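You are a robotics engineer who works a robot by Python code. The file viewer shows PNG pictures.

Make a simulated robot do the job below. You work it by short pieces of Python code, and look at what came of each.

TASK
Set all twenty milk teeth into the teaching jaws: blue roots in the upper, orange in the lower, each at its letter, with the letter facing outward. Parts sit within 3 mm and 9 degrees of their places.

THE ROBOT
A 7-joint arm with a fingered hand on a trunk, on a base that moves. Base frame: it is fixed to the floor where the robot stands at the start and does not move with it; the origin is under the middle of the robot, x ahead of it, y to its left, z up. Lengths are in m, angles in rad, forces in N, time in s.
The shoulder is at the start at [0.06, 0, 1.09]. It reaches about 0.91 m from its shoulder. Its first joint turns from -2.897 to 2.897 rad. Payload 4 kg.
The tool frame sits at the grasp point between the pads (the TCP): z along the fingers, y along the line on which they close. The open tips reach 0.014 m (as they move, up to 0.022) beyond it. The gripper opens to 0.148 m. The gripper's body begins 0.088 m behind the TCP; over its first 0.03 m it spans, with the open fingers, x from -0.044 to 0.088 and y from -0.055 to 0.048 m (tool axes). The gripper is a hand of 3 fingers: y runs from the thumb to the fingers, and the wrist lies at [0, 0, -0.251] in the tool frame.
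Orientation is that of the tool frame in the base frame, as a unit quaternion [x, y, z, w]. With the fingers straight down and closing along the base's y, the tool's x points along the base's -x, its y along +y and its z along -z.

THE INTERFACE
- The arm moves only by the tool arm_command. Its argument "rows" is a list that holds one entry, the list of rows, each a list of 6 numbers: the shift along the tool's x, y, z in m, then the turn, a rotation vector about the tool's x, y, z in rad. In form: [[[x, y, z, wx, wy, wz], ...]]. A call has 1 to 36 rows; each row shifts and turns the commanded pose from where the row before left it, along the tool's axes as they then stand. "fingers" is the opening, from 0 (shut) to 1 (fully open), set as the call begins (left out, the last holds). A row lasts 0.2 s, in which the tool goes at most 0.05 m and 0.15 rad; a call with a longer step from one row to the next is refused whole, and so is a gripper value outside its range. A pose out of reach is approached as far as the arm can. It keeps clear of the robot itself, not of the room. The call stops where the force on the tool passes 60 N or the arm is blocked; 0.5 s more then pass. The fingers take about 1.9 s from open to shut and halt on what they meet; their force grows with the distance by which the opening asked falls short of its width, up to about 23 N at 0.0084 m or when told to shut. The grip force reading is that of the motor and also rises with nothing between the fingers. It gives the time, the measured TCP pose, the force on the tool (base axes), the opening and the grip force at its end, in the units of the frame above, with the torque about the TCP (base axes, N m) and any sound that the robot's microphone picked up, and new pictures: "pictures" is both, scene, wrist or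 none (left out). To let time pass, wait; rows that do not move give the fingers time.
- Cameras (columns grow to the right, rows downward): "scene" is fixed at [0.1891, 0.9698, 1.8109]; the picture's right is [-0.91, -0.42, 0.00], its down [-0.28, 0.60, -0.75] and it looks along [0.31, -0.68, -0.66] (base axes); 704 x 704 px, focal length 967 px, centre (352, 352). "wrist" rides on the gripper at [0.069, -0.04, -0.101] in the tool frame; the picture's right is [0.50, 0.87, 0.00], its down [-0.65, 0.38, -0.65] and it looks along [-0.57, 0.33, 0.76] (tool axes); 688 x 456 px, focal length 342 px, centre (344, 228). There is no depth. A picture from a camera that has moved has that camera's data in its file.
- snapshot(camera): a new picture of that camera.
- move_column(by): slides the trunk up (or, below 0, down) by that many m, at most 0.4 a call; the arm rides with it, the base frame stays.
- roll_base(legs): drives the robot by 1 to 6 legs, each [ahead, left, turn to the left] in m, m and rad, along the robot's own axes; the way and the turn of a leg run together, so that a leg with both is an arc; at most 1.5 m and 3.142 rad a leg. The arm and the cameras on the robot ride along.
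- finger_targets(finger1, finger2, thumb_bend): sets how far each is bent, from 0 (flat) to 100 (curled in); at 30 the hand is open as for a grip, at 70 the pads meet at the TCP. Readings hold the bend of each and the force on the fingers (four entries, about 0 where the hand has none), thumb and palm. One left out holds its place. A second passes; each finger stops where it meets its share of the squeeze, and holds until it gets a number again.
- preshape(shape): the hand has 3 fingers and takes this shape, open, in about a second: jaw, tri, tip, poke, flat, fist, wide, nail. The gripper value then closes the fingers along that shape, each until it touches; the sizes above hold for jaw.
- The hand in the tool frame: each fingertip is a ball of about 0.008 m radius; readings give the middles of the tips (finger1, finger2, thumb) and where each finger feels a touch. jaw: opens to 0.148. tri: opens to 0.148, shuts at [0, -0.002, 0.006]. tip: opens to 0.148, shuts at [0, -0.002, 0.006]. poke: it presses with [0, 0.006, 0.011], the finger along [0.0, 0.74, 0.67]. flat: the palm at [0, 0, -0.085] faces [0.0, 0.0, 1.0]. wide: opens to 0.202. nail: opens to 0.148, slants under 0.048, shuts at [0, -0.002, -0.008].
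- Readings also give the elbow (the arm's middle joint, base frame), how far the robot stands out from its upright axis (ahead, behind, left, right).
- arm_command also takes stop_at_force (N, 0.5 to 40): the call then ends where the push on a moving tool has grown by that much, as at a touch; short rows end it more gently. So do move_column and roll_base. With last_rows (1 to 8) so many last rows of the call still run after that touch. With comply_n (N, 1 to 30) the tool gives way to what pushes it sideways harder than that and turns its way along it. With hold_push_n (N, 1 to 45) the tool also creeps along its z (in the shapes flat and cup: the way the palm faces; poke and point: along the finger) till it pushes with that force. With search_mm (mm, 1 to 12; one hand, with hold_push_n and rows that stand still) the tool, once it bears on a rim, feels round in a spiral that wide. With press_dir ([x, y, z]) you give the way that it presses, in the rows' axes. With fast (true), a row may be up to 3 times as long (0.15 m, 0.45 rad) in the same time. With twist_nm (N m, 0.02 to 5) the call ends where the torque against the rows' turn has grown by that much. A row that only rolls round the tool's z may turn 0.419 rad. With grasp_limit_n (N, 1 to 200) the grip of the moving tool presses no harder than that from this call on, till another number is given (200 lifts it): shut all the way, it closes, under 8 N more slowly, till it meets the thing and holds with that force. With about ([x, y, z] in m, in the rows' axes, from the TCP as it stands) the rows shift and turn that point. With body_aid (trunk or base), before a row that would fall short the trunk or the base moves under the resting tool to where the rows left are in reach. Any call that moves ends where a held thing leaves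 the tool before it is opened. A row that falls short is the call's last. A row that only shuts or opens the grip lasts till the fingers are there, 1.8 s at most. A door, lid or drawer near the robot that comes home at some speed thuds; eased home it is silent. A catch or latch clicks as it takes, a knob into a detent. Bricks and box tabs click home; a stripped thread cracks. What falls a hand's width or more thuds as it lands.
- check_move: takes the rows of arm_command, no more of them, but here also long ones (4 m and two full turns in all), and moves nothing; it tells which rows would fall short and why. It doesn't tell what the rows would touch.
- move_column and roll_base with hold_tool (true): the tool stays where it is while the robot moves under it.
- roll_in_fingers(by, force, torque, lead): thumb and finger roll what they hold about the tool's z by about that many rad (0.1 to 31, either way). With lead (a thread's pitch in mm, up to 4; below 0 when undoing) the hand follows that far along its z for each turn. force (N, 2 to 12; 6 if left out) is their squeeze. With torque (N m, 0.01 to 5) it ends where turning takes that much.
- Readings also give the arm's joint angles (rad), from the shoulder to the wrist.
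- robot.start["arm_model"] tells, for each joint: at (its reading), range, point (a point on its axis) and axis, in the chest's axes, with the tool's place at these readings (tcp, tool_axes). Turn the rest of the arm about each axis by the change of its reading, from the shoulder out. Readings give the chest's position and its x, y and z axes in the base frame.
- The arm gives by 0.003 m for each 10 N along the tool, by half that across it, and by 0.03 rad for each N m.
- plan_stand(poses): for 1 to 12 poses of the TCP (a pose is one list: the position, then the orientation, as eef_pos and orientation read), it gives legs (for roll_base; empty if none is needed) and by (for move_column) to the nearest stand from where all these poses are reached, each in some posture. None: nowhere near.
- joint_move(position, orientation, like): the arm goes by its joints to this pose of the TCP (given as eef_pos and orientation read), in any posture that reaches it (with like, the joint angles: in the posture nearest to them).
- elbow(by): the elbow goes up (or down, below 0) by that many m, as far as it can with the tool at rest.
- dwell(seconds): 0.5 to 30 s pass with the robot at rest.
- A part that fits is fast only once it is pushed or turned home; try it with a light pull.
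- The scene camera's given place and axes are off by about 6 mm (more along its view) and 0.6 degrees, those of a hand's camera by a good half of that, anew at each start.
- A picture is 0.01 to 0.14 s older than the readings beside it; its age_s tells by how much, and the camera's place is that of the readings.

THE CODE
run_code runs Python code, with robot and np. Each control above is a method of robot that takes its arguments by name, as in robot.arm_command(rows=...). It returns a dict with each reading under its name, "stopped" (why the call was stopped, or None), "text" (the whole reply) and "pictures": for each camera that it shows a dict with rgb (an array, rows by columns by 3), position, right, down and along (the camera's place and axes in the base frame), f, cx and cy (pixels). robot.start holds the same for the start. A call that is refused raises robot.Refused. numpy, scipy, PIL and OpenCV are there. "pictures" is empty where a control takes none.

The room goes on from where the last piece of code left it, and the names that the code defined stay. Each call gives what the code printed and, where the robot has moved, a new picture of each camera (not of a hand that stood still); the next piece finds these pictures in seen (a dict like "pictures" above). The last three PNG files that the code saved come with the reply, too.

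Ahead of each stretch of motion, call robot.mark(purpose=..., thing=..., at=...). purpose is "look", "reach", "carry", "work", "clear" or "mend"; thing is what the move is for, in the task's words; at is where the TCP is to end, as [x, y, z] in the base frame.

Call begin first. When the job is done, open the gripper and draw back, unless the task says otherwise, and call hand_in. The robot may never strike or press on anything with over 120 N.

Request:
begin()

```text
The code runs in /workdir/runs/start0.
time: 0.0
eef_pos: [0.3934, -0.1602, 1.1474]
orientation: [0.001, 1.0, 0.0, 0.0]
contact_force: [-0.3, -0.6, 0.4]
wrist_torque: [-0.03, 0.0, 0.03]
width: 0.1479
grasp_force: 0.0
shape: jaw
bend: [30.0, 30.0, 30.0]
finger forces: [0.0, 0.0, 0.0, 0.0, 0.0, 0.0]
fingertips: [[0.0711, 0.0402, 0.0063], [-0.071, 0.0411, 0.005], [-0.0002, -0.0824, 0.0063]]
joint angles: [-0.14, 0.031, -0.602, 1.738, 0.017, 1.375, -2.039]
elbow: [0.1022, -0.0179, 1.4247]
trunk travel left (down, up): [-0.525, 0.065]
robot x, y, heading: [-0.0008, -0.0005, 0.004]
stands out: [0.476, 0.285, 0.329, 0.261]
chest position: [-0.0006, -0.0013, 1.0895]
chest axes: [[1.0, 0.0, 0.0], [0.0, 1.0, 0.0], [0.0, 0.0, 1.0]]
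at 0 s; pictures: scene, wrist
```

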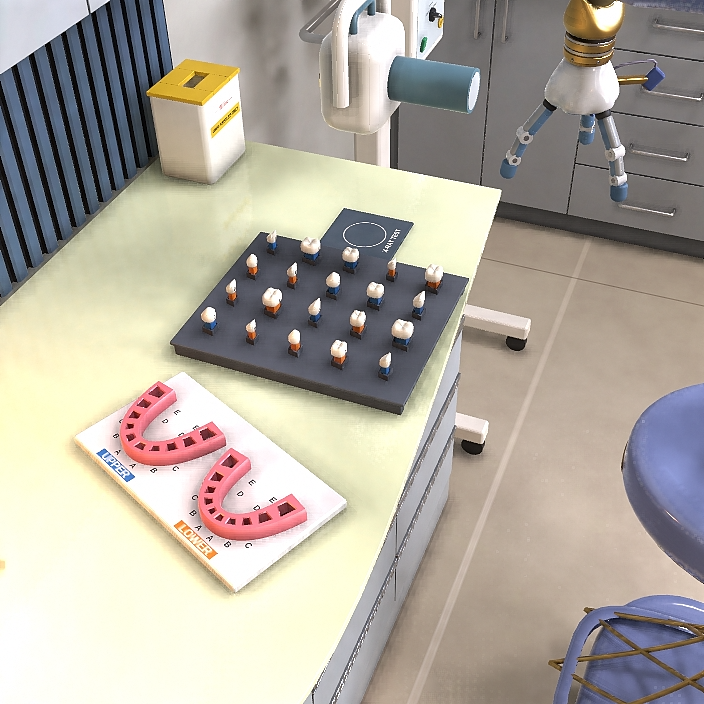

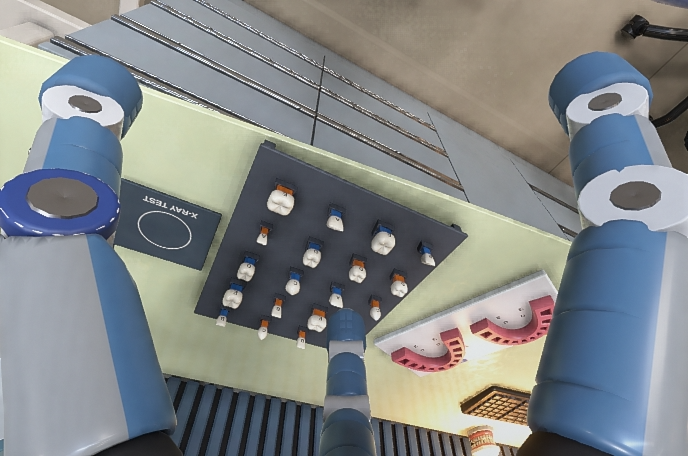

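```python
import numpy as np, cv2, os
from PIL import Image
print(robot.start.keys())
for k,v in robot.start.items():
    if k!='pictures': print(k, v)
for c,p in robot.start['pictures'].items():
    print(c,{k:(v if k!='rgb' else v.shape) for k,v in p.items()})
S=robot.start['pictures']['scene']['rgb']; W=robot.start['pictures']['wrist']['rgb']
def crop(img,x0,y0,x1,y1,s,name):
    im=Image.fromarray(img[y0:y1,x0:x1]).resize((int((x1-x0)*s),int((y1-y0)*s)),Image.LANCZOS); im.save(name)
crop(S,160,200,480,420,4,'a.png')
crop(S,60,360,360,600,4,'b.png')
crop(W,180,130,580,390,3,'c.png')
print(os.getcwd(), os.listdir('.'))
```

```text
dict_keys(['stopped', 'text', 'time', 'eef_pos', 'orientation', 'contact_force', 'wrist_torque', 'width', 'grasp_force', 'shape', 'bend', 'finger forces', 'fingertips', 'joint angles', 'elbow', 'trunk travel left (down, up)', 'robot x, y, heading', 'stands out', 'chest position', 'chest axes', 'pictures', 'arm_model'])
stopped None
text time: 0.0
eef_pos: [0.3934, -0.1602, 1.1474]
orientation: [0.001, 1.0, 0.0, 0.0]
contact_force: [-0.3, -0.6, 0.4]
wrist_torque: [-0.03, 0.0, 0.03]
width: 0.1479
grasp_force: 0.0
shape: jaw
bend: [30.0, 30.0, 30.0]
finger forces: [0.0, 0.0, 0.0, 0.0, 0.0, 0.0]
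fingertips: [[0.0711, 0.0402, 0.0063], [-0.071, 0.0411, 0.005], [-0.0002, -0.0824, 0.0063]]
joint angles: [-0.14, 0.031, -0.602, 1.738, 0.017, 1.375, -2.039]
elbow: [0.1022, -0.0179, 1.4247]
trunk travel left (down, up): [-0.525, 0.065]
robot x, y, heading: [-0.0008, -0.0005, 0.004]
stands out: [0.476, 0.285, 0.329, 0.261]
chest position: [-0.0006, -0.0013, 1.0895]
chest axes: [[1.0, 0.0, 0.0], [0.0, 1.0, 0.0], [0.0, 0.0, 1.0]]
time 0.0
eef_pos [0.3934, -0.1602, 1.1474]
orientation [0.001, 1.0, 0.0, 0.0]
contact_force [-0.3, -0.6, 0.4]
wrist_torque [-0.03, 0.0, 0.03]
width 0.1479
grasp_force 0.0
shape jaw
bend [30.0, 30.0, 30.0]
finger forces [0.0, 0.0, 0.0, 0.0, 0.0, 0.0]
fingertips [[0.0711, 0.0402, 0.0063], [-0.071, 0.0411, 0.005], [-0.0002, -0.0824, 0.0063]]
joint angles [-0.14, 0.031, -0.602, 1.738, 0.017, 1.375, -2.039]
elbow [0.1022, -0.0179, 1.4247]
trunk travel left (down, up) [-0.525, 0.065]
robot x, y, heading [-0.0008, -0.0005, 0.004]
stands out [0.476, 0.285, 0.329, 0.261]
chest position [-0.0006, -0.0013, 1.0895]
chest axes [[1.0, 0.0, 0.0], [0.0, 1.0, 0.0], [0.0, 0.0, 1.0]]
arm_model {'at': [-0.1391, 0.03211, -0.60249, 1.7387, 0.01798, 1.37584, -2.03785], 'range': [[-2.86234, 2.86234], [-1.46608, 2.05949], [-2.56563, 2.56563], [0.03491, 2.56563], [-2.86234, 2.86234], [-2.00713, 2.00713], [-3.00197, 3.00197]], 'point': [[0.06, 0.0, -0.1617], [0.06, 0.0, 0.0002], [0.0632, 0.0004, 0.1011], [0.1033, -0.0149, 0.3357], [0.2006, -0.0631, 0.3515], [0.3933, -0.1602, 0.309], [0.3933, -0.1602, 0.239]], 'axis': [[0.0, 0.0, -1.0], [-0.1387, 0.9903, 0.0], [0.0317, 0.0044, 0.9995], [0.4466, 0.8945, -0.0181], [0.8763, -0.4414, -0.1931], [0.4498, 0.8931, -0.0004], [0.0003, -0.0006, -1.0]], 'slides': [False, False, False, False, False, False, False], 'tcp': [0.3934, -0.1604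, 0.0583], 'tool_axes': [[-1.0, -0.0005, -0.0003], [-0.0005, 1.0, -0.0006], [0.0003, -0.0006, -1.0]]}
scene {'position': array([0.1891, 0.9698, 1.8109]), 'right': array([-0.9084, -0.4181,  0.    ]), 'down': array([-0.2766,  0.601 , -0.7499]), 'along': array([ 0.3135, -0.6812, -0.6616]), 'f': 967.1, 'cx': 352.0, 'cy': 352.0, 'age_s': 0.035, 'rgb': (704, 704, 3)}
wrist {'position': array([ 0.324 , -0.2005,  1.2492]), 'right': array([-0.5004,  0.8658, -0.003 ]), 'down': array([0.6543, 0.3804, 0.6536]), 'along': array([ 0.5671,  0.3251, -0.7568]), 'f': 341.7, 'cx': 344.0, 'cy': 228.0, 'age_s': 0.041, 'rgb': (456, 688, 3)}
/workdir/runs/start0 ['now.json', '.link', '.new', 'a.png', '.mark', 'c.png', '.shown', 'printed.txt', 'pics', 'b.png']
at 0 s; pictures: a.png, b.png, c.png
```

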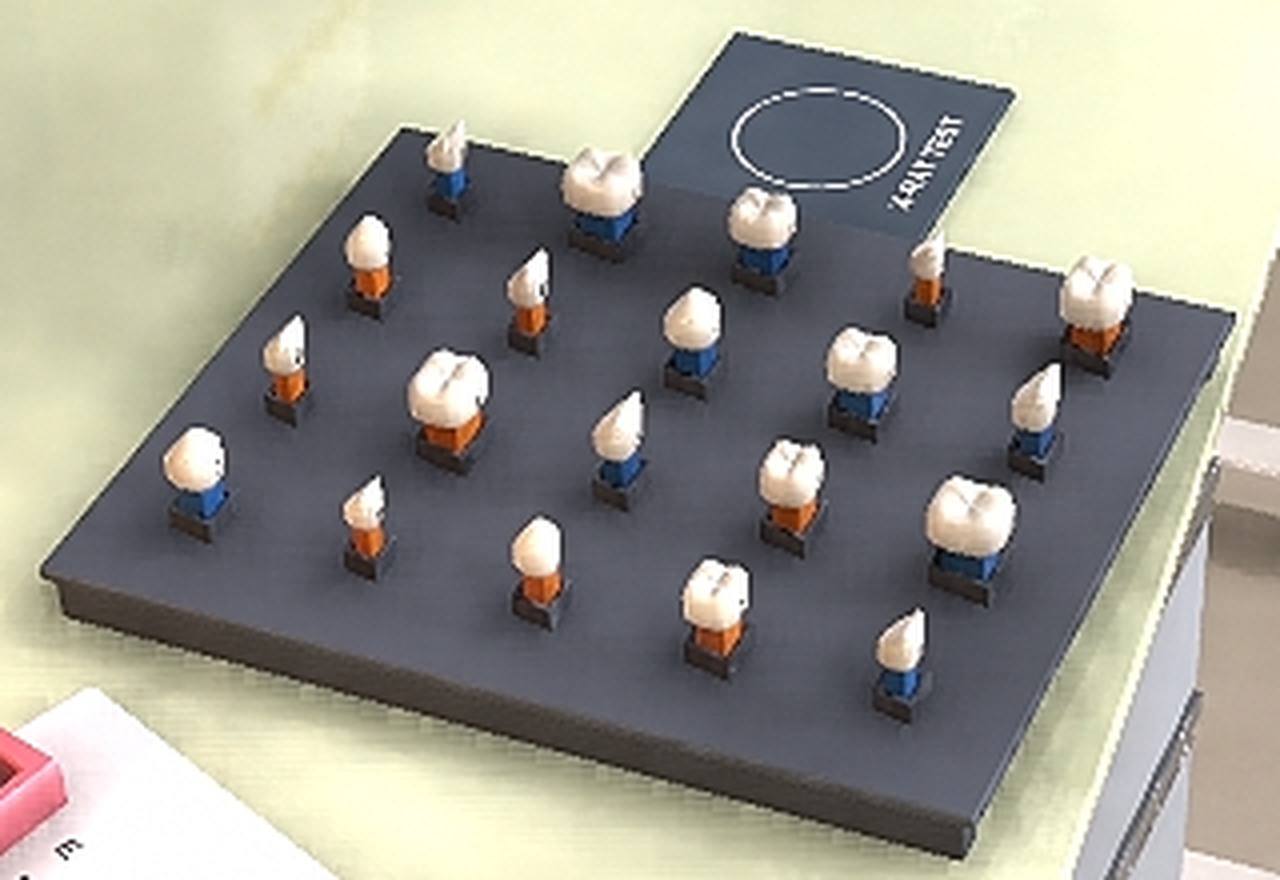

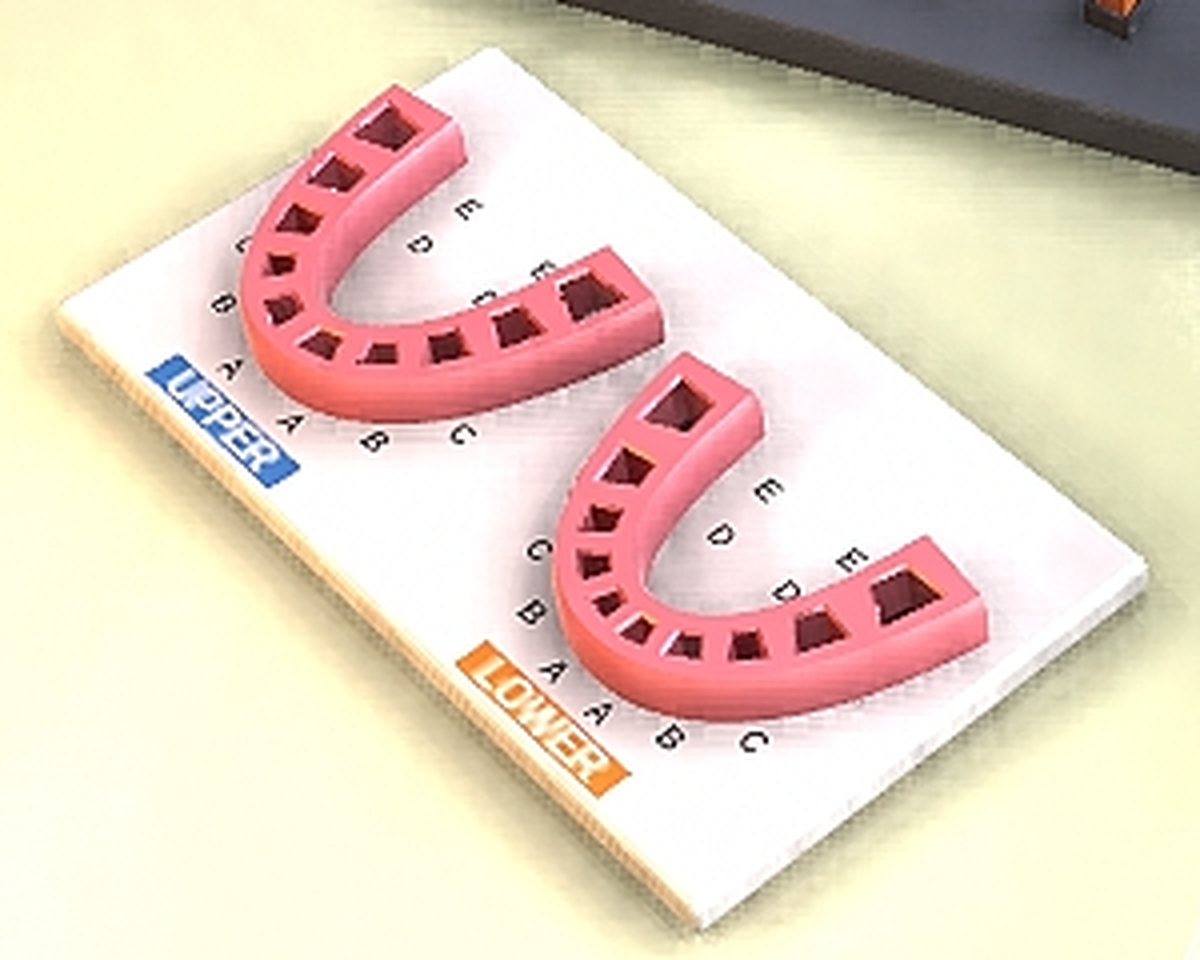

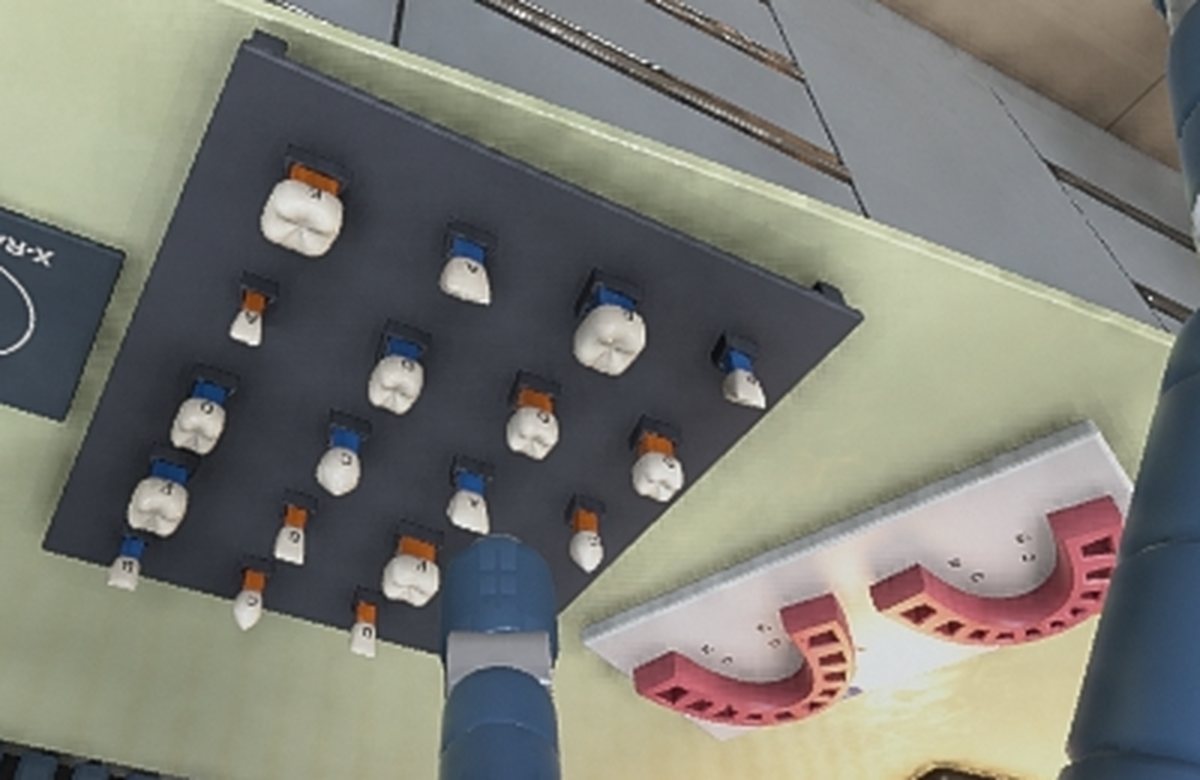

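```python
from scipy.spatial.transform import Rotation as Rot
np.set_printoptions(precision=4,suppress=True,linewidth=150)
CS=robot.start['pictures']['scene']; CW0=robot.start['pictures']['wrist']
def ray(c,u,v):
    d=c['right']*(u-c['cx'])/c['f']+c['down']*(v-c['cy'])/c['f']+c['along']
    return np.array(c['position']),d/np.linalg.norm(d)
def tri(obs):
    A=np.zeros((3,3));b=np.zeros(3);R=[]
    for c,u,v in obs:
        p,d=ray(c,u,v);M=np.eye(3)-np.outer(d,d);A+=M;b+=M@p;R.append((M,p))
    x=np.linalg.solve(A,b)
    return x,[float(np.linalg.norm(M@(x-p))) for M,p in R]
def onz(c,u,v,z):
    p,d=ray(c,u,v);return p+d*(z-p[2])/d[2]
def proj(c,X):
    X=np.asarray(X,float);d=X-c['position']
    z=d@c['along'];return np.stack([c['cx']+c['f']*(d@c['right'])/z,c['cy']+c['f']*(d@c['down'])/z],-1)
a=lambda x,y:(CS,160+x/4,200+y/4)
b=lambda x,y:(CS,60+x/4,360+y/4)
c=lambda x,y:(CW0,180+x/3,130+y/3)
for n,o in dict(t1=[a(1235,313),c(243,40)],t2=[a(972,822),c(862,318)],t3=[a(402,128),c(45,548)],
  xr=[a(1015,92),c(-60,170)],xr2=[a(738,32),c(-60,170)],
  b1=[b(1147,563),c(1090,422)],b2=[b(492,47),c(583,635)],
  E=[a(1097,275),c(300,228)],Bb=[a(915,615),c(748,405)],C=[a(370,216),c(247,630)],Cb=[a(697,288),c(340,492)],
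  j1=[b(397,85),c(637,672)],j2=[b(610,247),c(783,607)],j3=[b(684,352),c(874,585)],j4=[b(930,535),c(1050,512)]).items():
    print(n,*tri(o))
print(os.listdir('pics'))
```

```text
t1 [ 0.5237 -0.1931  0.9056] [0.0022529308903400398, 0.00225293089034008]
t2 [0.5128 0.1028 0.9009] [0.00027420626493947177, 0.00027420626493935847]
t3 [ 0.8828 -0.1762  0.9002] [0.000968168452424383, 0.00096816845242454]
xr [ 0.6463 -0.2808  0.9103] [0.011144050771714254, 0.01114405077171437]
xr2 [ 0.7555 -0.3058  0.8538] [0.05430795482037595, 0.05430795482037609]
b1 [0.5168 0.2715 0.8854] [0.000892852419591845, 0.0008928524195919386]
b2 [0.8254 0.1564 0.8854] [0.001427886863540044, 0.0014278868635398208]
E [ 0.5654 -0.1473  0.9413] [0.002298816976984526, 0.0022988169769848758]
Bb [0.5531 0.0592 0.9432] [0.0004460059362267142, 0.0004460059362267055]
C [ 0.8321 -0.0639  0.9444] [0.0006101882710149636, 0.0006101882710149232]
Cb [ 0.6959 -0.0706  0.9465] [0.002050439563034397, 0.0020504395630343507]
j1 [0.8319 0.2008 0.8989] [0.004415518197731277, 0.0044155181977312925]
j2 [0.7256 0.2358 0.897 ] [0.005030222315696648, 0.005030222315696864]
j3 [0.6791 0.2668 0.8976] [0.005307902345864198, 0.005307902345864385]
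j4 [0.5746 0.2996 0.8974] [0.0035397125136338793, 0.003539712513633563]
['001_scene.png', '000_scene.png', '000_wrist.json', '000_scene.json', '001_wrist.json', '001_wrist.png', '000_wrist.png', '001_scene.json']
at 0 s; pictures: none, as the robot has not moved
```

```python
def snap(cam,n=1):
    ps=[]
    for i in range(n):
        r=robot.snapshot(camera=cam)
        ps.append(r['pictures'][cam] if 'pictures' in r else r)
    p=dict(ps[-1]); p['rgb']=np.mean([q['rgb'].astype(np.float32) for q in ps],0).round().astype(np.uint8)
    p['all']=[q['rgb'] for q in ps]
    return p
r=robot.snapshot(camera='scene'); print(r.keys(), r['text'])
S0=snap('scene',8); W0=snap('wrist',8)
print(np.std(np.array(S0['all']).astype(float),0).mean(), np.std(np.array(W0['all']).astype(float),0).mean())
crop(S0['rgb'],110,370,320,550,6,'b.png')
crop(W0['rgb'],205,170,445,360,5,'c.png')
tp=[(452,150),(602,175),(763,212),(928,255),(1097,285),(368,238),(530,275),(693,315),(862,352),(1037,392),(286,345),(449,380),(620,420),(792,467),(971,507),(195,455),(365,502),(537,545),(716,585),(902,640)]
for q in tp: print(onz(*a(*q),0.935))
sk=[(390,128),(336,172),(298,218),(279,265),(282,309),(322,345),(380,354),(447,347),(516,326),(592,296),(680,405),(628,466),(601,519),(594,565),(608,603),(638,631),(685,645),(747,645),(820,630),(906,596)]
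for q in sk: print(onz(*b(*q),0.90))
```

```text
dict_keys(['stopped', 'text', 'taken', 'pictures']) taken
0.7228472612767951 4.921233302670145
[ 0.832  -0.1284  0.935 ]
[ 0.7705 -0.1379  0.935 ]
[ 0.7028 -0.1418  0.935 ]
[ 0.6338 -0.1426  0.935 ]
[ 0.5683 -0.1517  0.935 ]
[ 0.8334 -0.0629  0.935 ]
[ 0.7659 -0.0677  0.935 ]
[ 0.699  -0.0709  0.935 ]
[ 0.6324 -0.0766  0.935 ]
[ 0.5647 -0.0815  0.935 ]
[0.8281 0.0088 0.935 ]
[0.7633 0.002  0.935 ]
[ 0.6959 -0.0031  0.935 ]
[ 0.6282 -0.0047  0.935 ]
[ 0.5616 -0.0109  0.935 ]
[0.8253 0.0785 0.935 ]
[0.7571 0.0761 0.935 ]
[0.6912 0.0715 0.935 ]
[0.6254 0.0646 0.935 ]
[0.556  0.0639 0.935 ]
[0.8266 0.2172 0.9   ]
[0.8313 0.2428 0.9   ]
[0.8304 0.2664 0.9   ]
[0.8237 0.2871 0.9   ]
[0.8114 0.3033 0.9   ]
[0.7907 0.3112 0.9   ]
[0.7716 0.3067 0.9   ]
[0.7538 0.2952 0.9   ]
[0.7386 0.2781 0.9   ]
[0.7233 0.2564 0.9   ]
[0.6735 0.2856 0.9   ]
[0.6753 0.3144 0.9   ]
[0.6719 0.3364 0.9   ]
[0.6644 0.3529 0.9   ]
[0.653  0.3638 0.9   ]
[0.6393 0.3693 0.9   ]
[0.624 0.368 0.9  ]
[0.6073 0.3603 0.9   ]
[0.5903 0.3463 0.9   ]
[0.573  0.3241 0.9   ]
at 0 s; pictures: b.png, c.png
```

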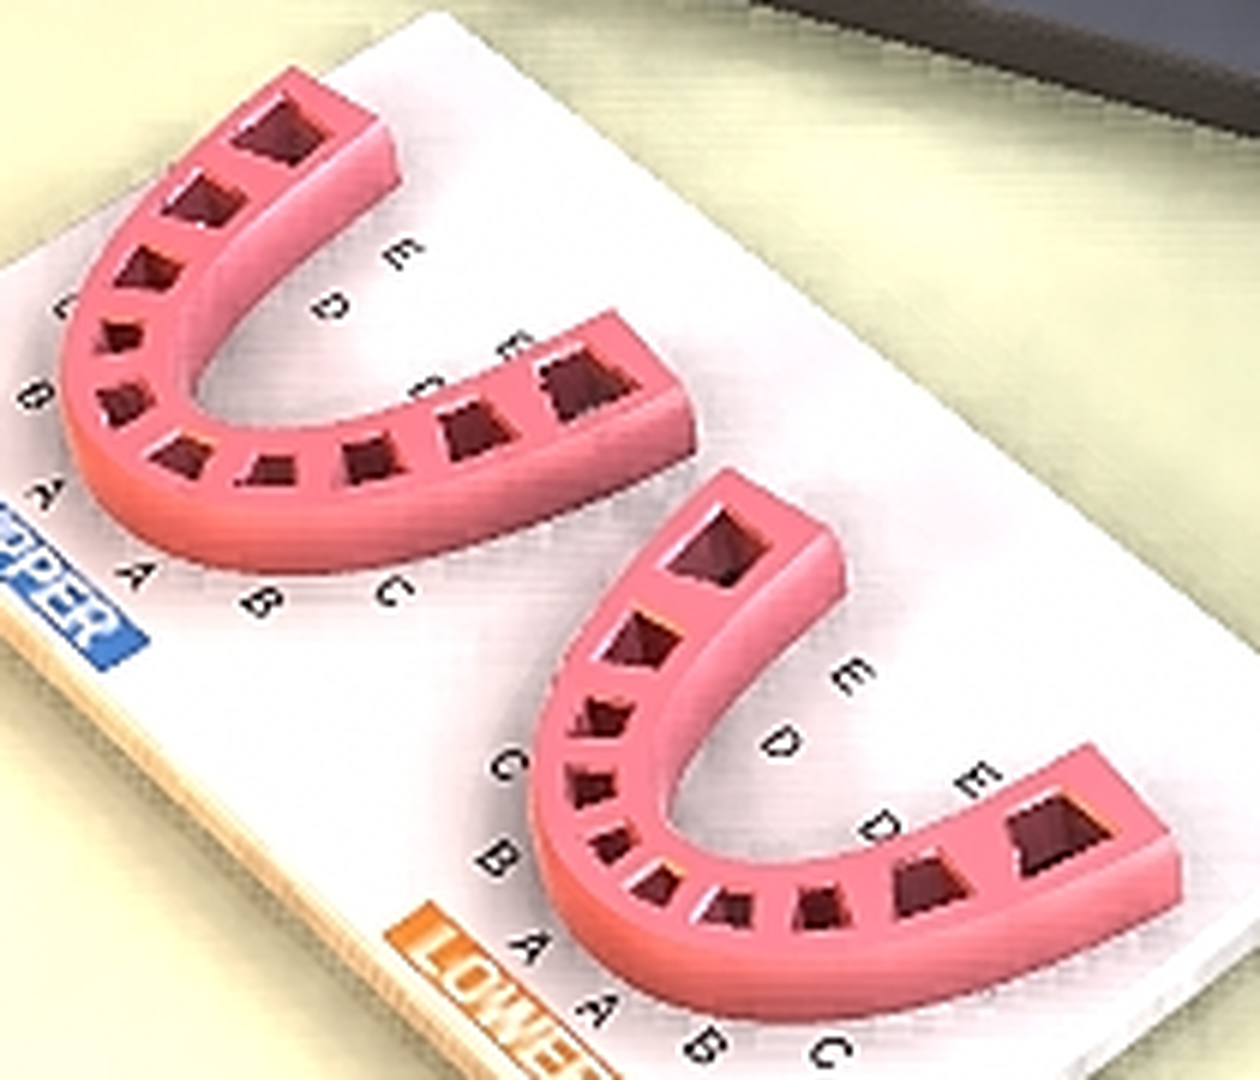

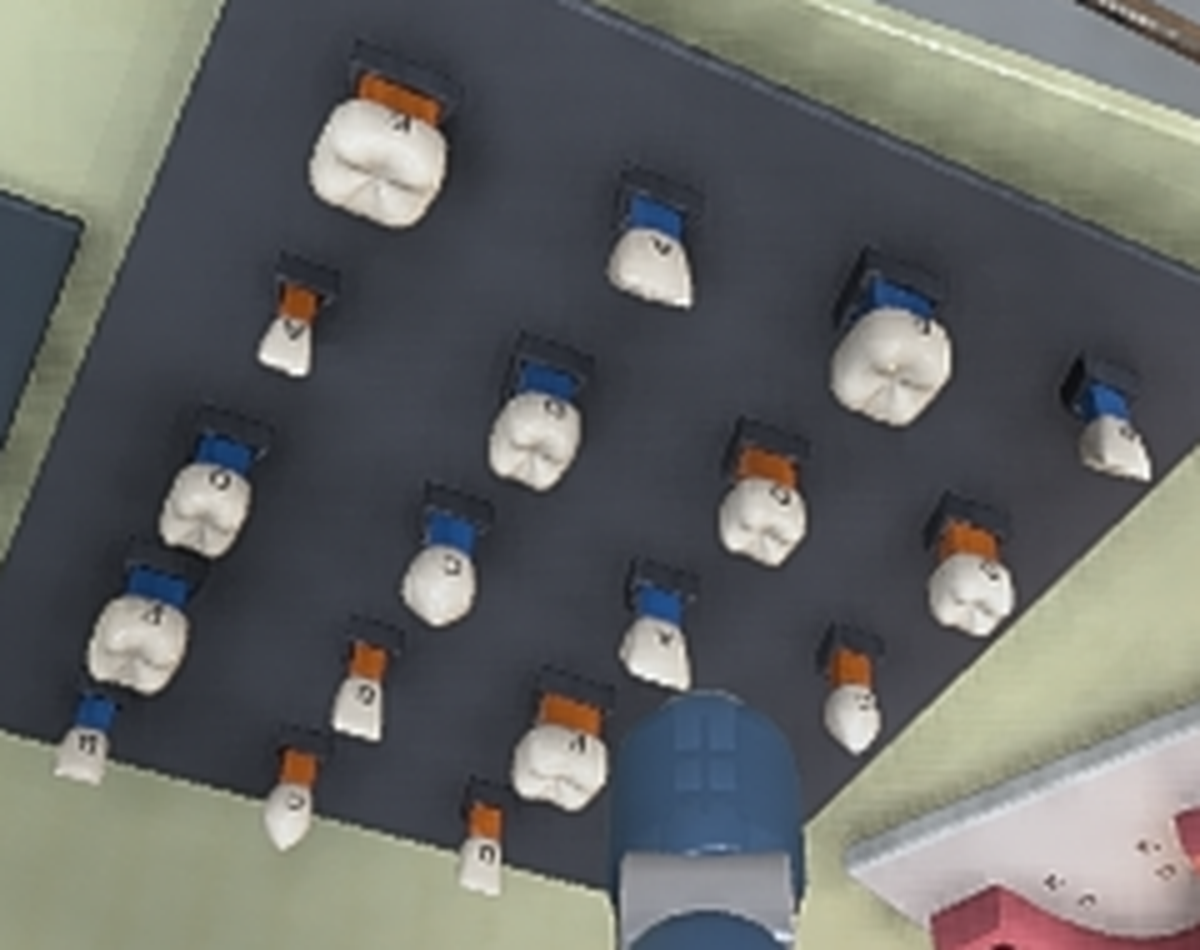

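```python
def Rz_tool(yaw):
    # tool pointing down, tool x along base direction yaw (rad)
    x=np.array([np.cos(yaw),np.sin(yaw),0]);z=np.array([0,0,-1.]);return np.stack([x,np.cross(z,x),z],1)
def quat(R): return Rot.from_matrix(R).as_quat().tolist()
for q in [(501,190),(461,330),(400,510),(306,703)]: print('edge',onz(CS,*q,0.875))
for q in [(0,37),(280,135),(570,240)]: print('edgeW',onz(CW0,*q,0.875))
P=[[0.832,-0.128,0.93],[0.568,-0.15,0.93],[0.556,0.064,0.93],[0.83,0.266,0.92],[0.811,0.303,0.98],[0.811,0.303,0.92],[0.64,0.37,0.92],[0.573,0.324,0.92],[0.832,-0.128,0.98]]
for yaw in (180,90,0):
    r=robot.plan_stand(poses=[p+quat(Rz_tool(np.radians(yaw))) for p in P]); print(r['text'])
crop(S0['rgb'],480,360,704,704,3,'a.png')
```

```text
edge [ 0.573  -0.5079  0.875 ]
edge [ 0.5048 -0.1076  0.875 ]
edge [0.4555 0.2492 0.875 ]
edge [0.446  0.5256 0.875 ]
edgeW [ 0.5598 -0.4543  0.875 ]
edgeW [ 0.5174 -0.1767  0.875 ]
edgeW [0.4558 0.2628 0.875 ]
legs: [[0.3, 0.075, 0.0]]
by: -0.1
legs: [[0.3, 0.075, 0.0]]
by: -0.1
legs: [[0.3, 0.075, 0.0]]
by: -0.1
at 0 s; pictures: scene, wrist, a.png
```

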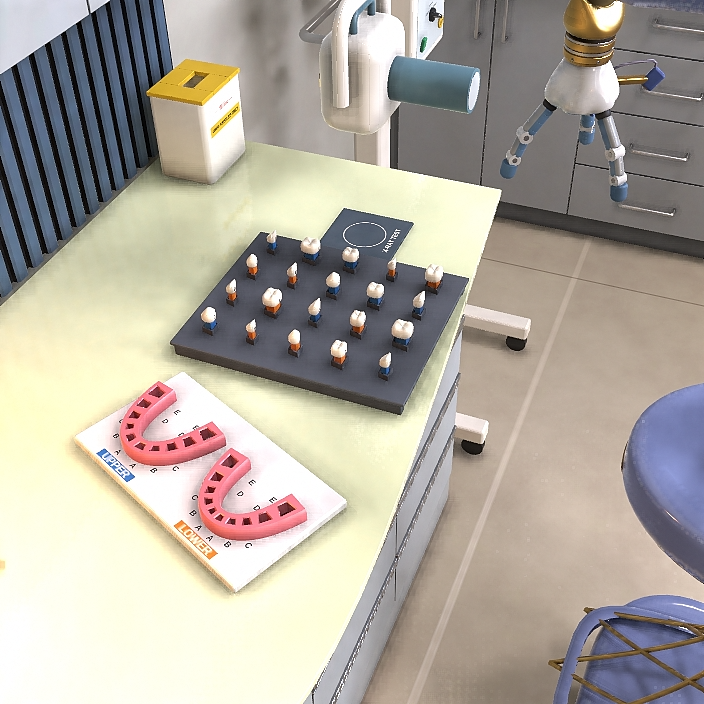

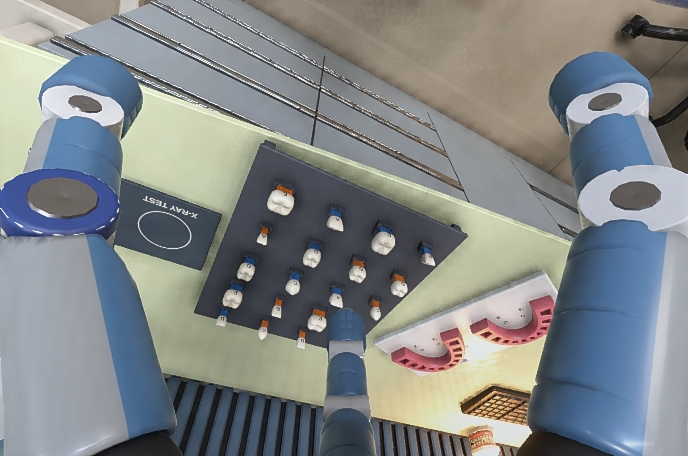

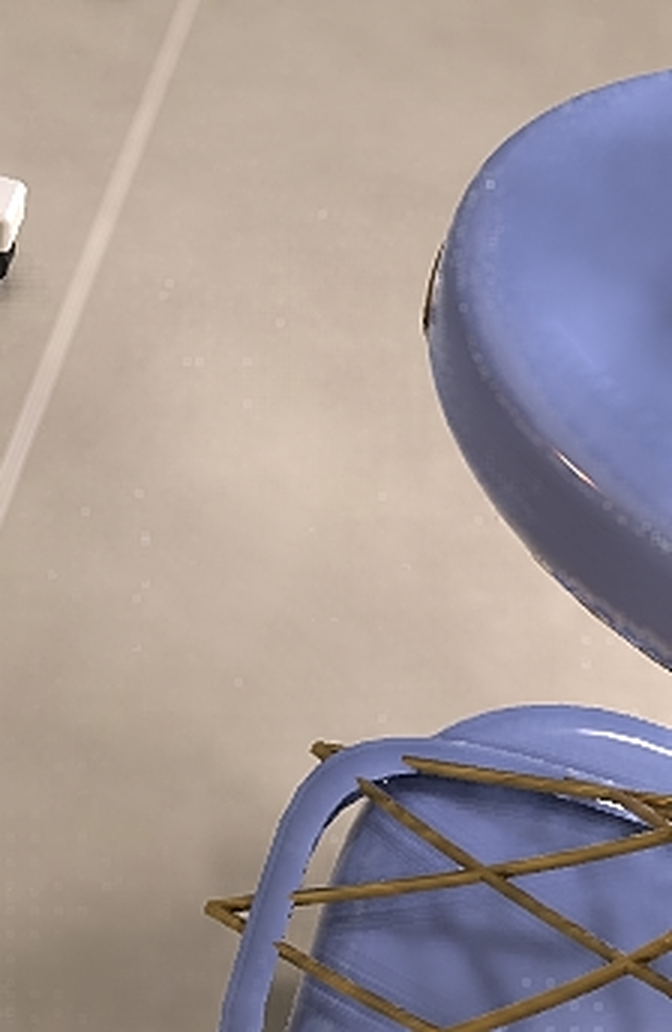

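```python
crop(W0['rgb'],150,0,688,260,2.5,'c.png')
crop(S0['rgb'],290,300,560,704,3,'b.png')
for z in (0.2,0.3,0.4,0.5): print(z,onz(CS,549,662,z),onz(CS,585,608,z),onz(CS,555,700,z))
for z in (0.7,0.8,0.9,1.0): print(z,onz(CS,622,465,z),onz(CS,650,400,z),onz(CS,670,555,z))
AM=robot.start['arm_model']
def fk(q,allp=False):
    T=np.eye(4);pts=[]
    for i in range(7):
        ax=np.array(AM['axis'][i]);ax=ax/np.linalg.norm(ax);p=np.array(AM['point'][i])
        R=Rot.from_rotvec(ax*(q[i]-AM['at'][i])).as_matrix()
        M=np.eye(4);M[:3,:3]=R;M[:3,3]=p-R@p
        pts.append((T@np.r_[p,1])[:3]);T=T@M
    E=np.eye(4);E[:3,:3]=np.array(AM['tool_axes']).T;E[:3,3]=AM['tcp']
    return (T@E,pts) if allp else T@E
for e in (0.035,0.2,0.4,0.6,0.8,1.0,1.3):
    q=list(AM['at']);q[3]=e;T,pts=fk(q,True);print(e,np.linalg.norm(pts[5]-pts[1]))
```

```text
0.2 [ 0.2602 -0.0548  0.2   ] [ 0.2292 -0.1967  0.2   ] [0.2294 0.0139 0.2   ]
0.3 [0.2558 0.0088 0.3   ] [ 0.2267 -0.1243  0.3   ] [0.2269 0.0733 0.3   ]
0.4 [0.2513 0.0724 0.4   ] [ 0.2242 -0.0519  0.4   ] [0.2244 0.1326 0.4   ]
0.5 [0.2469 0.136  0.5   ] [0.2218 0.0205 0.5   ] [0.2219 0.1919 0.5   ]
0.7 [ 0.23   -0.1092  0.7   ] [ 0.2207 -0.2705  0.7   ] [0.1304 0.0305 0.7   ]
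0.8 [ 0.2263 -0.0121  0.8   ] [ 0.2178 -0.1588  0.8   ] [0.1357 0.115  0.8   ]
0.9 [0.2226 0.0851 0.9   ] [ 0.215  -0.0472  0.9   ] [0.141  0.1996 0.9   ]
1.0 [0.2189 0.1822 1.    ] [0.2121 0.0645 1.    ] [0.1463 0.2841 1.    ]
0.035 0.6612268525949716
0.2 0.6640378290161213
0.4 0.661392069298588
0.6 0.6521405388251246
0.8 0.636375790593845
1.0 0.6142555521662815
1.3 0.569659736862735
at 0 s; pictures: c.png, b.png
```

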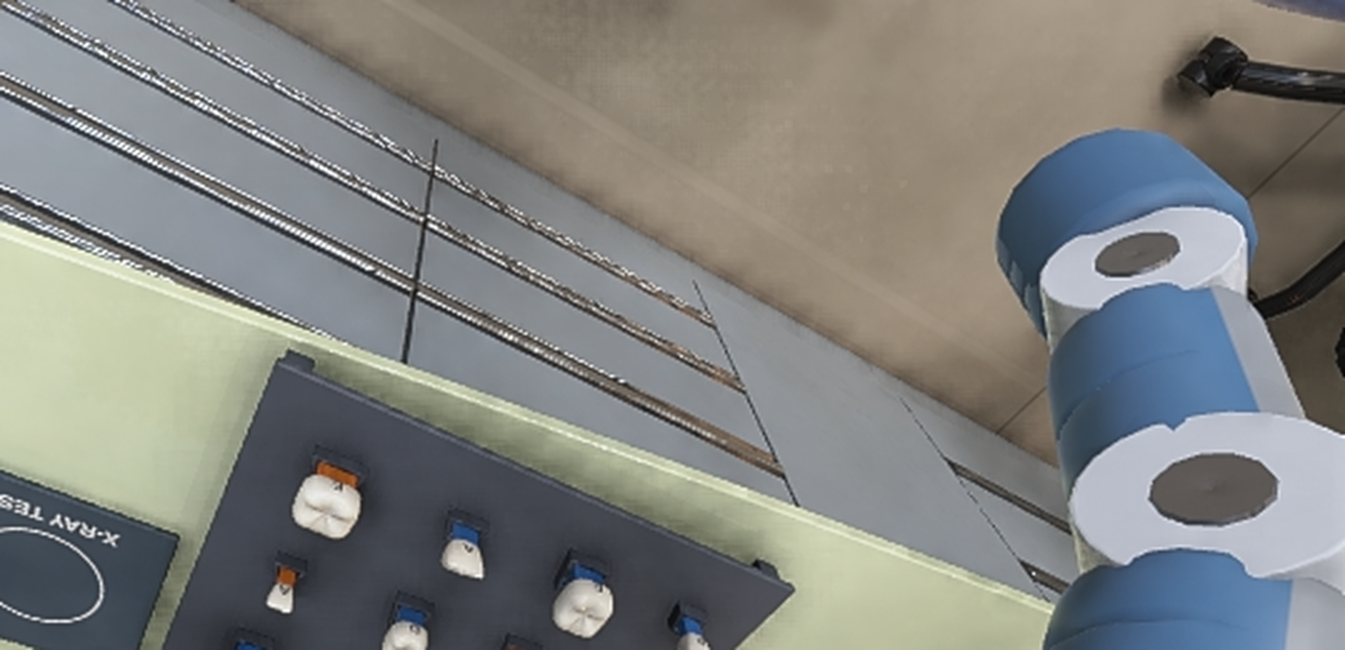

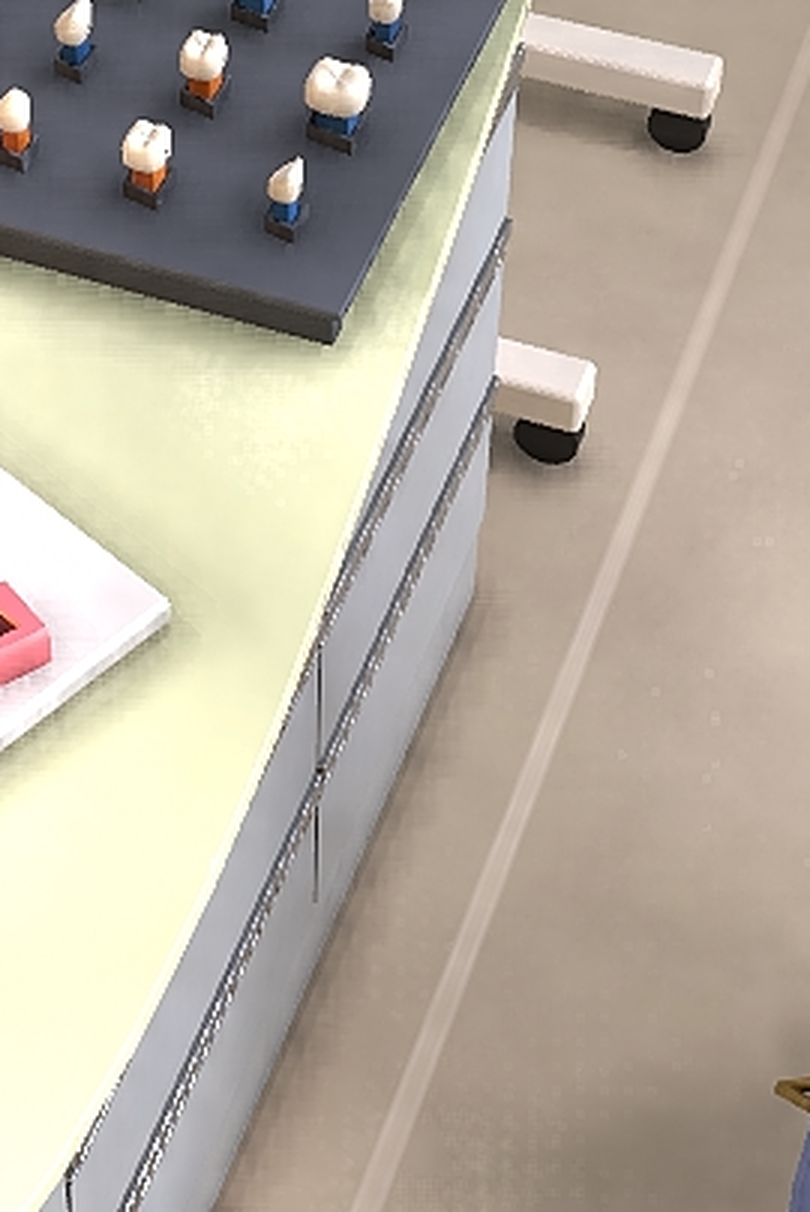

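```python
s=lambda x,y:(CS,290+x/3,300+y/3); w=lambda x,y:(CW0,150+x/2.5,y/2.5)
print(tri([s(317,900),w(436,140)])); print(tri([s(320,772),w(432,172)])); print(tri([s(320,645),w(426,216)])); print(tri([s(72,1170),w(745,388)]))
print('stool wheel',onz(*w(1200,80),0.03),onz(*w(1340,85),0.1),onz(*w(1265,305),0.05))
print('xray feet',onz(*s(550,440),0.02),onz(*s(678,130),0.02))
print('cab bottom',[onz(*s(*q),0.0) for q in [(476,590),(220,1205)]],[onz(*w(*q),0.0) for q in [(235,0),(1055,465)]])
for z in (0.3,0.45,0.55): print('seat?',onz(*w(1300,10),z))
```

```text
(array([ 0.595 , -0.1131,  0.1188]), [0.006290716028915045, 0.006290716028915262])
(array([ 0.5941, -0.1128,  0.2607]), [0.0029956373783117524, 0.0029956373783115507])
(array([ 0.5972, -0.1106,  0.3911]), [0.0027167436396175384, 0.002716743639617646])
(array([0.5784, 0.2768, 0.4047]), [0.004686566126182115, 0.004686566126182095])
stool wheel [0.08   0.6934 0.03  ] [0.0138 0.791  0.1   ] [0.2084 1.0427 0.05  ]
xray feet [ 0.6093 -0.6745  0.02  ] [ 0.6319 -1.1017  0.02  ]
cab bottom [array([ 0.6135, -0.5118,  0.    ]), array([0.5829, 0.0596, 0.    ])] [array([ 0.6142, -0.3913,  0.    ]), array([0.5514, 1.0739, 0.    ])]
seat? [0.053  0.5199 0.3   ]
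seat? [0.0958 0.4061 0.45  ]
seat? [0.1244 0.3302 0.55  ]
at 0 s; pictures: none, as the robot has not moved
```

```python
robot.mark(purpose="reach",thing="milk teeth on the tray",at=[0.588,-0.10,1.147])
r=robot.roll_base(legs=[[0.195,0.06,0.0]]); print(r['text'])
W1=snap('wrist',8); S1=snap('scene',4)
ST={}  # pictures with the readings beside them
ST['W0']=(W0,robot.start); ST['W1']=(W1,r)
crop(W1['rgb'],130,20,560,330,3,'c.png')
```

```text
time: 2.2
eef_pos: [0.5868, -0.0967, 1.1479]
orientation: [-0.002, 1.0, 0.0, 0.0]
contact_force: [0.0, 1.0, -0.2]
wrist_torque: [0.0, 0.02, -0.01]
width: 0.1479
grasp_force: 0.0
shape: jaw
bend: [30.0, 30.0, 30.0]
finger forces: [0.0, 0.0, 0.1, 0.1, 0.0, 0.0]
fingertips: [[0.0711, 0.0402, 0.0063], [-0.071, 0.0411, 0.005], [-0.0002, -0.0824, 0.0063]]
joint angles: [-0.14, 0.031, -0.602, 1.738, 0.017, 1.375, -2.039]
elbow: [0.2939, 0.0444, 1.4238]
trunk travel left (down, up): [-0.525, 0.065]
robot x, y, heading: [0.1895, 0.0584, 0.007]
stands out: [0.476, 0.345, 0.329, 0.311]
chest position: [0.1929, 0.0622, 1.0885]
chest axes: [[1.0, 0.0034, -0.0004], [-0.0034, 1.0, -0.0002], [0.0004, 0.0002, 1.0]]
at 2 s; pictures: scene, wrist, c.png
```

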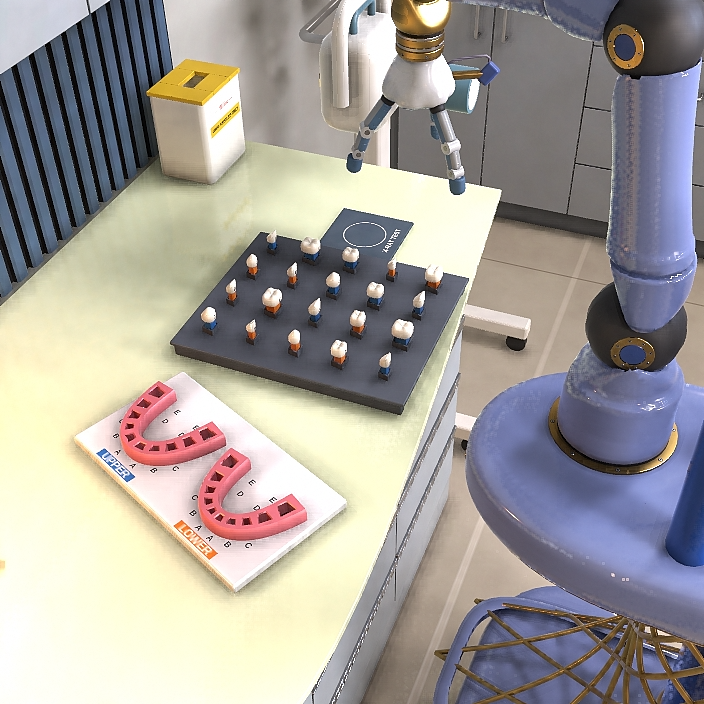

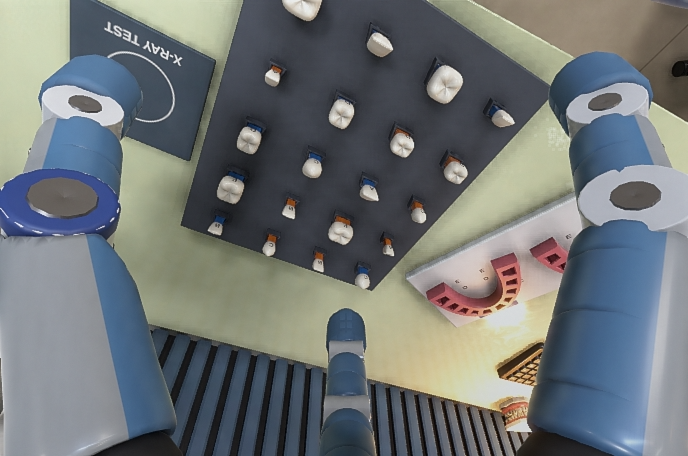

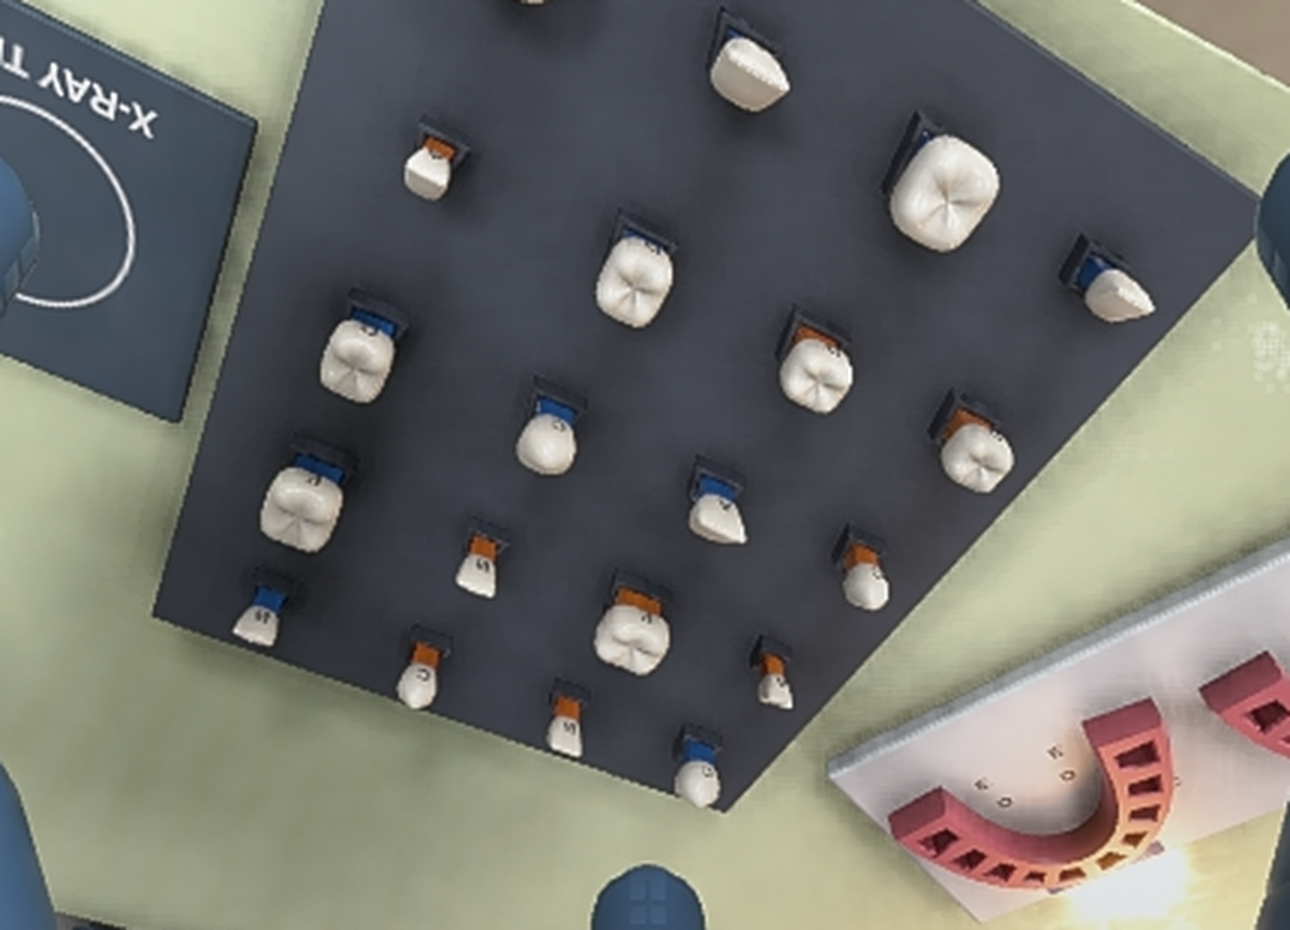

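```python
def Rof(r): return Rot.from_quat(r['orientation']).as_matrix()
# nominal camera mount from the start picture
_R=Rof(robot.start)
for nm,(pic,rr) in ST.items():
    Rr=Rof(rr);print(Rr.T@(pic['position']-np.array(rr['eef_pos'])),Rr.T@pic['right'],Rr.T@pic['down'],Rr.T@pic['along'])
def ortho(c,x0,x1,y0,y1,z,res=0.0003,img=None):
    # picture with +x up... columns = -y, rows = -x
    xs=np.arange(x1,x0,-res);ys=np.arange(y1,y0,-res)
    X,Y=np.meshgrid(xs,ys,indexing='ij');P=np.stack([X,Y,np.full_like(X,z)],-1)
    uv=proj(c,P).astype(np.float32)-0.5
    return cv2.remap(c['rgb'] if img is None else img,uv[...,0],uv[...,1],cv2.INTER_CUBIC)
def gam(im,g=0.6): return (255*(im/255.)**g).astype(np.uint8)
o=[gam(ortho(cc,0.50,0.90,-0.21,0.13,0.907,0.0004)) for cc in (W1,S0)]
Image.fromarray(np.hstack(o)).save('a.png')
c1=lambda x,y:(W1,130+x/3,20+y/3)
c0=lambda x,y:(W0,205+x/5,170+y/5)
for n,o in dict(E=[c1(946,203),c0(888,375)],D=[c1(634,287),c0(535,452)],Dl=[c1(817,377),c0(762,530)],corner=[c1(153,614),c(45,548)],b=[c1(829,766),c(583,635)]).items(): print(n,*tri(o))
```

```text
[ 0.0693 -0.0404 -0.1018] [0.5021 0.8648 0.003 ] [-0.6535  0.3817 -0.6536] [-0.5664  0.3262  0.7568]
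[ 0.0694 -0.0398 -0.1008] [0.4998 0.8662 0.0019] [-0.6541  0.3789 -0.6547] [-0.5677  0.326   0.7559]
E [ 0.5644 -0.004   0.9285] [0.0008311149930770888, 0.0008311149930770432]
D [ 0.634  -0.0723  0.9307] [0.00026014436504477123, 0.00026014436504480436]
Dl [ 0.63   -0.0032  0.9309] [9.848427528878537e-05, 9.848427528885748e-05]
corner [ 0.8858 -0.1764  0.8977] [0.0008439780952074667, 0.0008439780952074869]
b [0.8305 0.1613 0.88  ] [0.0002440817210042074, 0.00024408172100426036]
at 2 s; pictures: a.png
```

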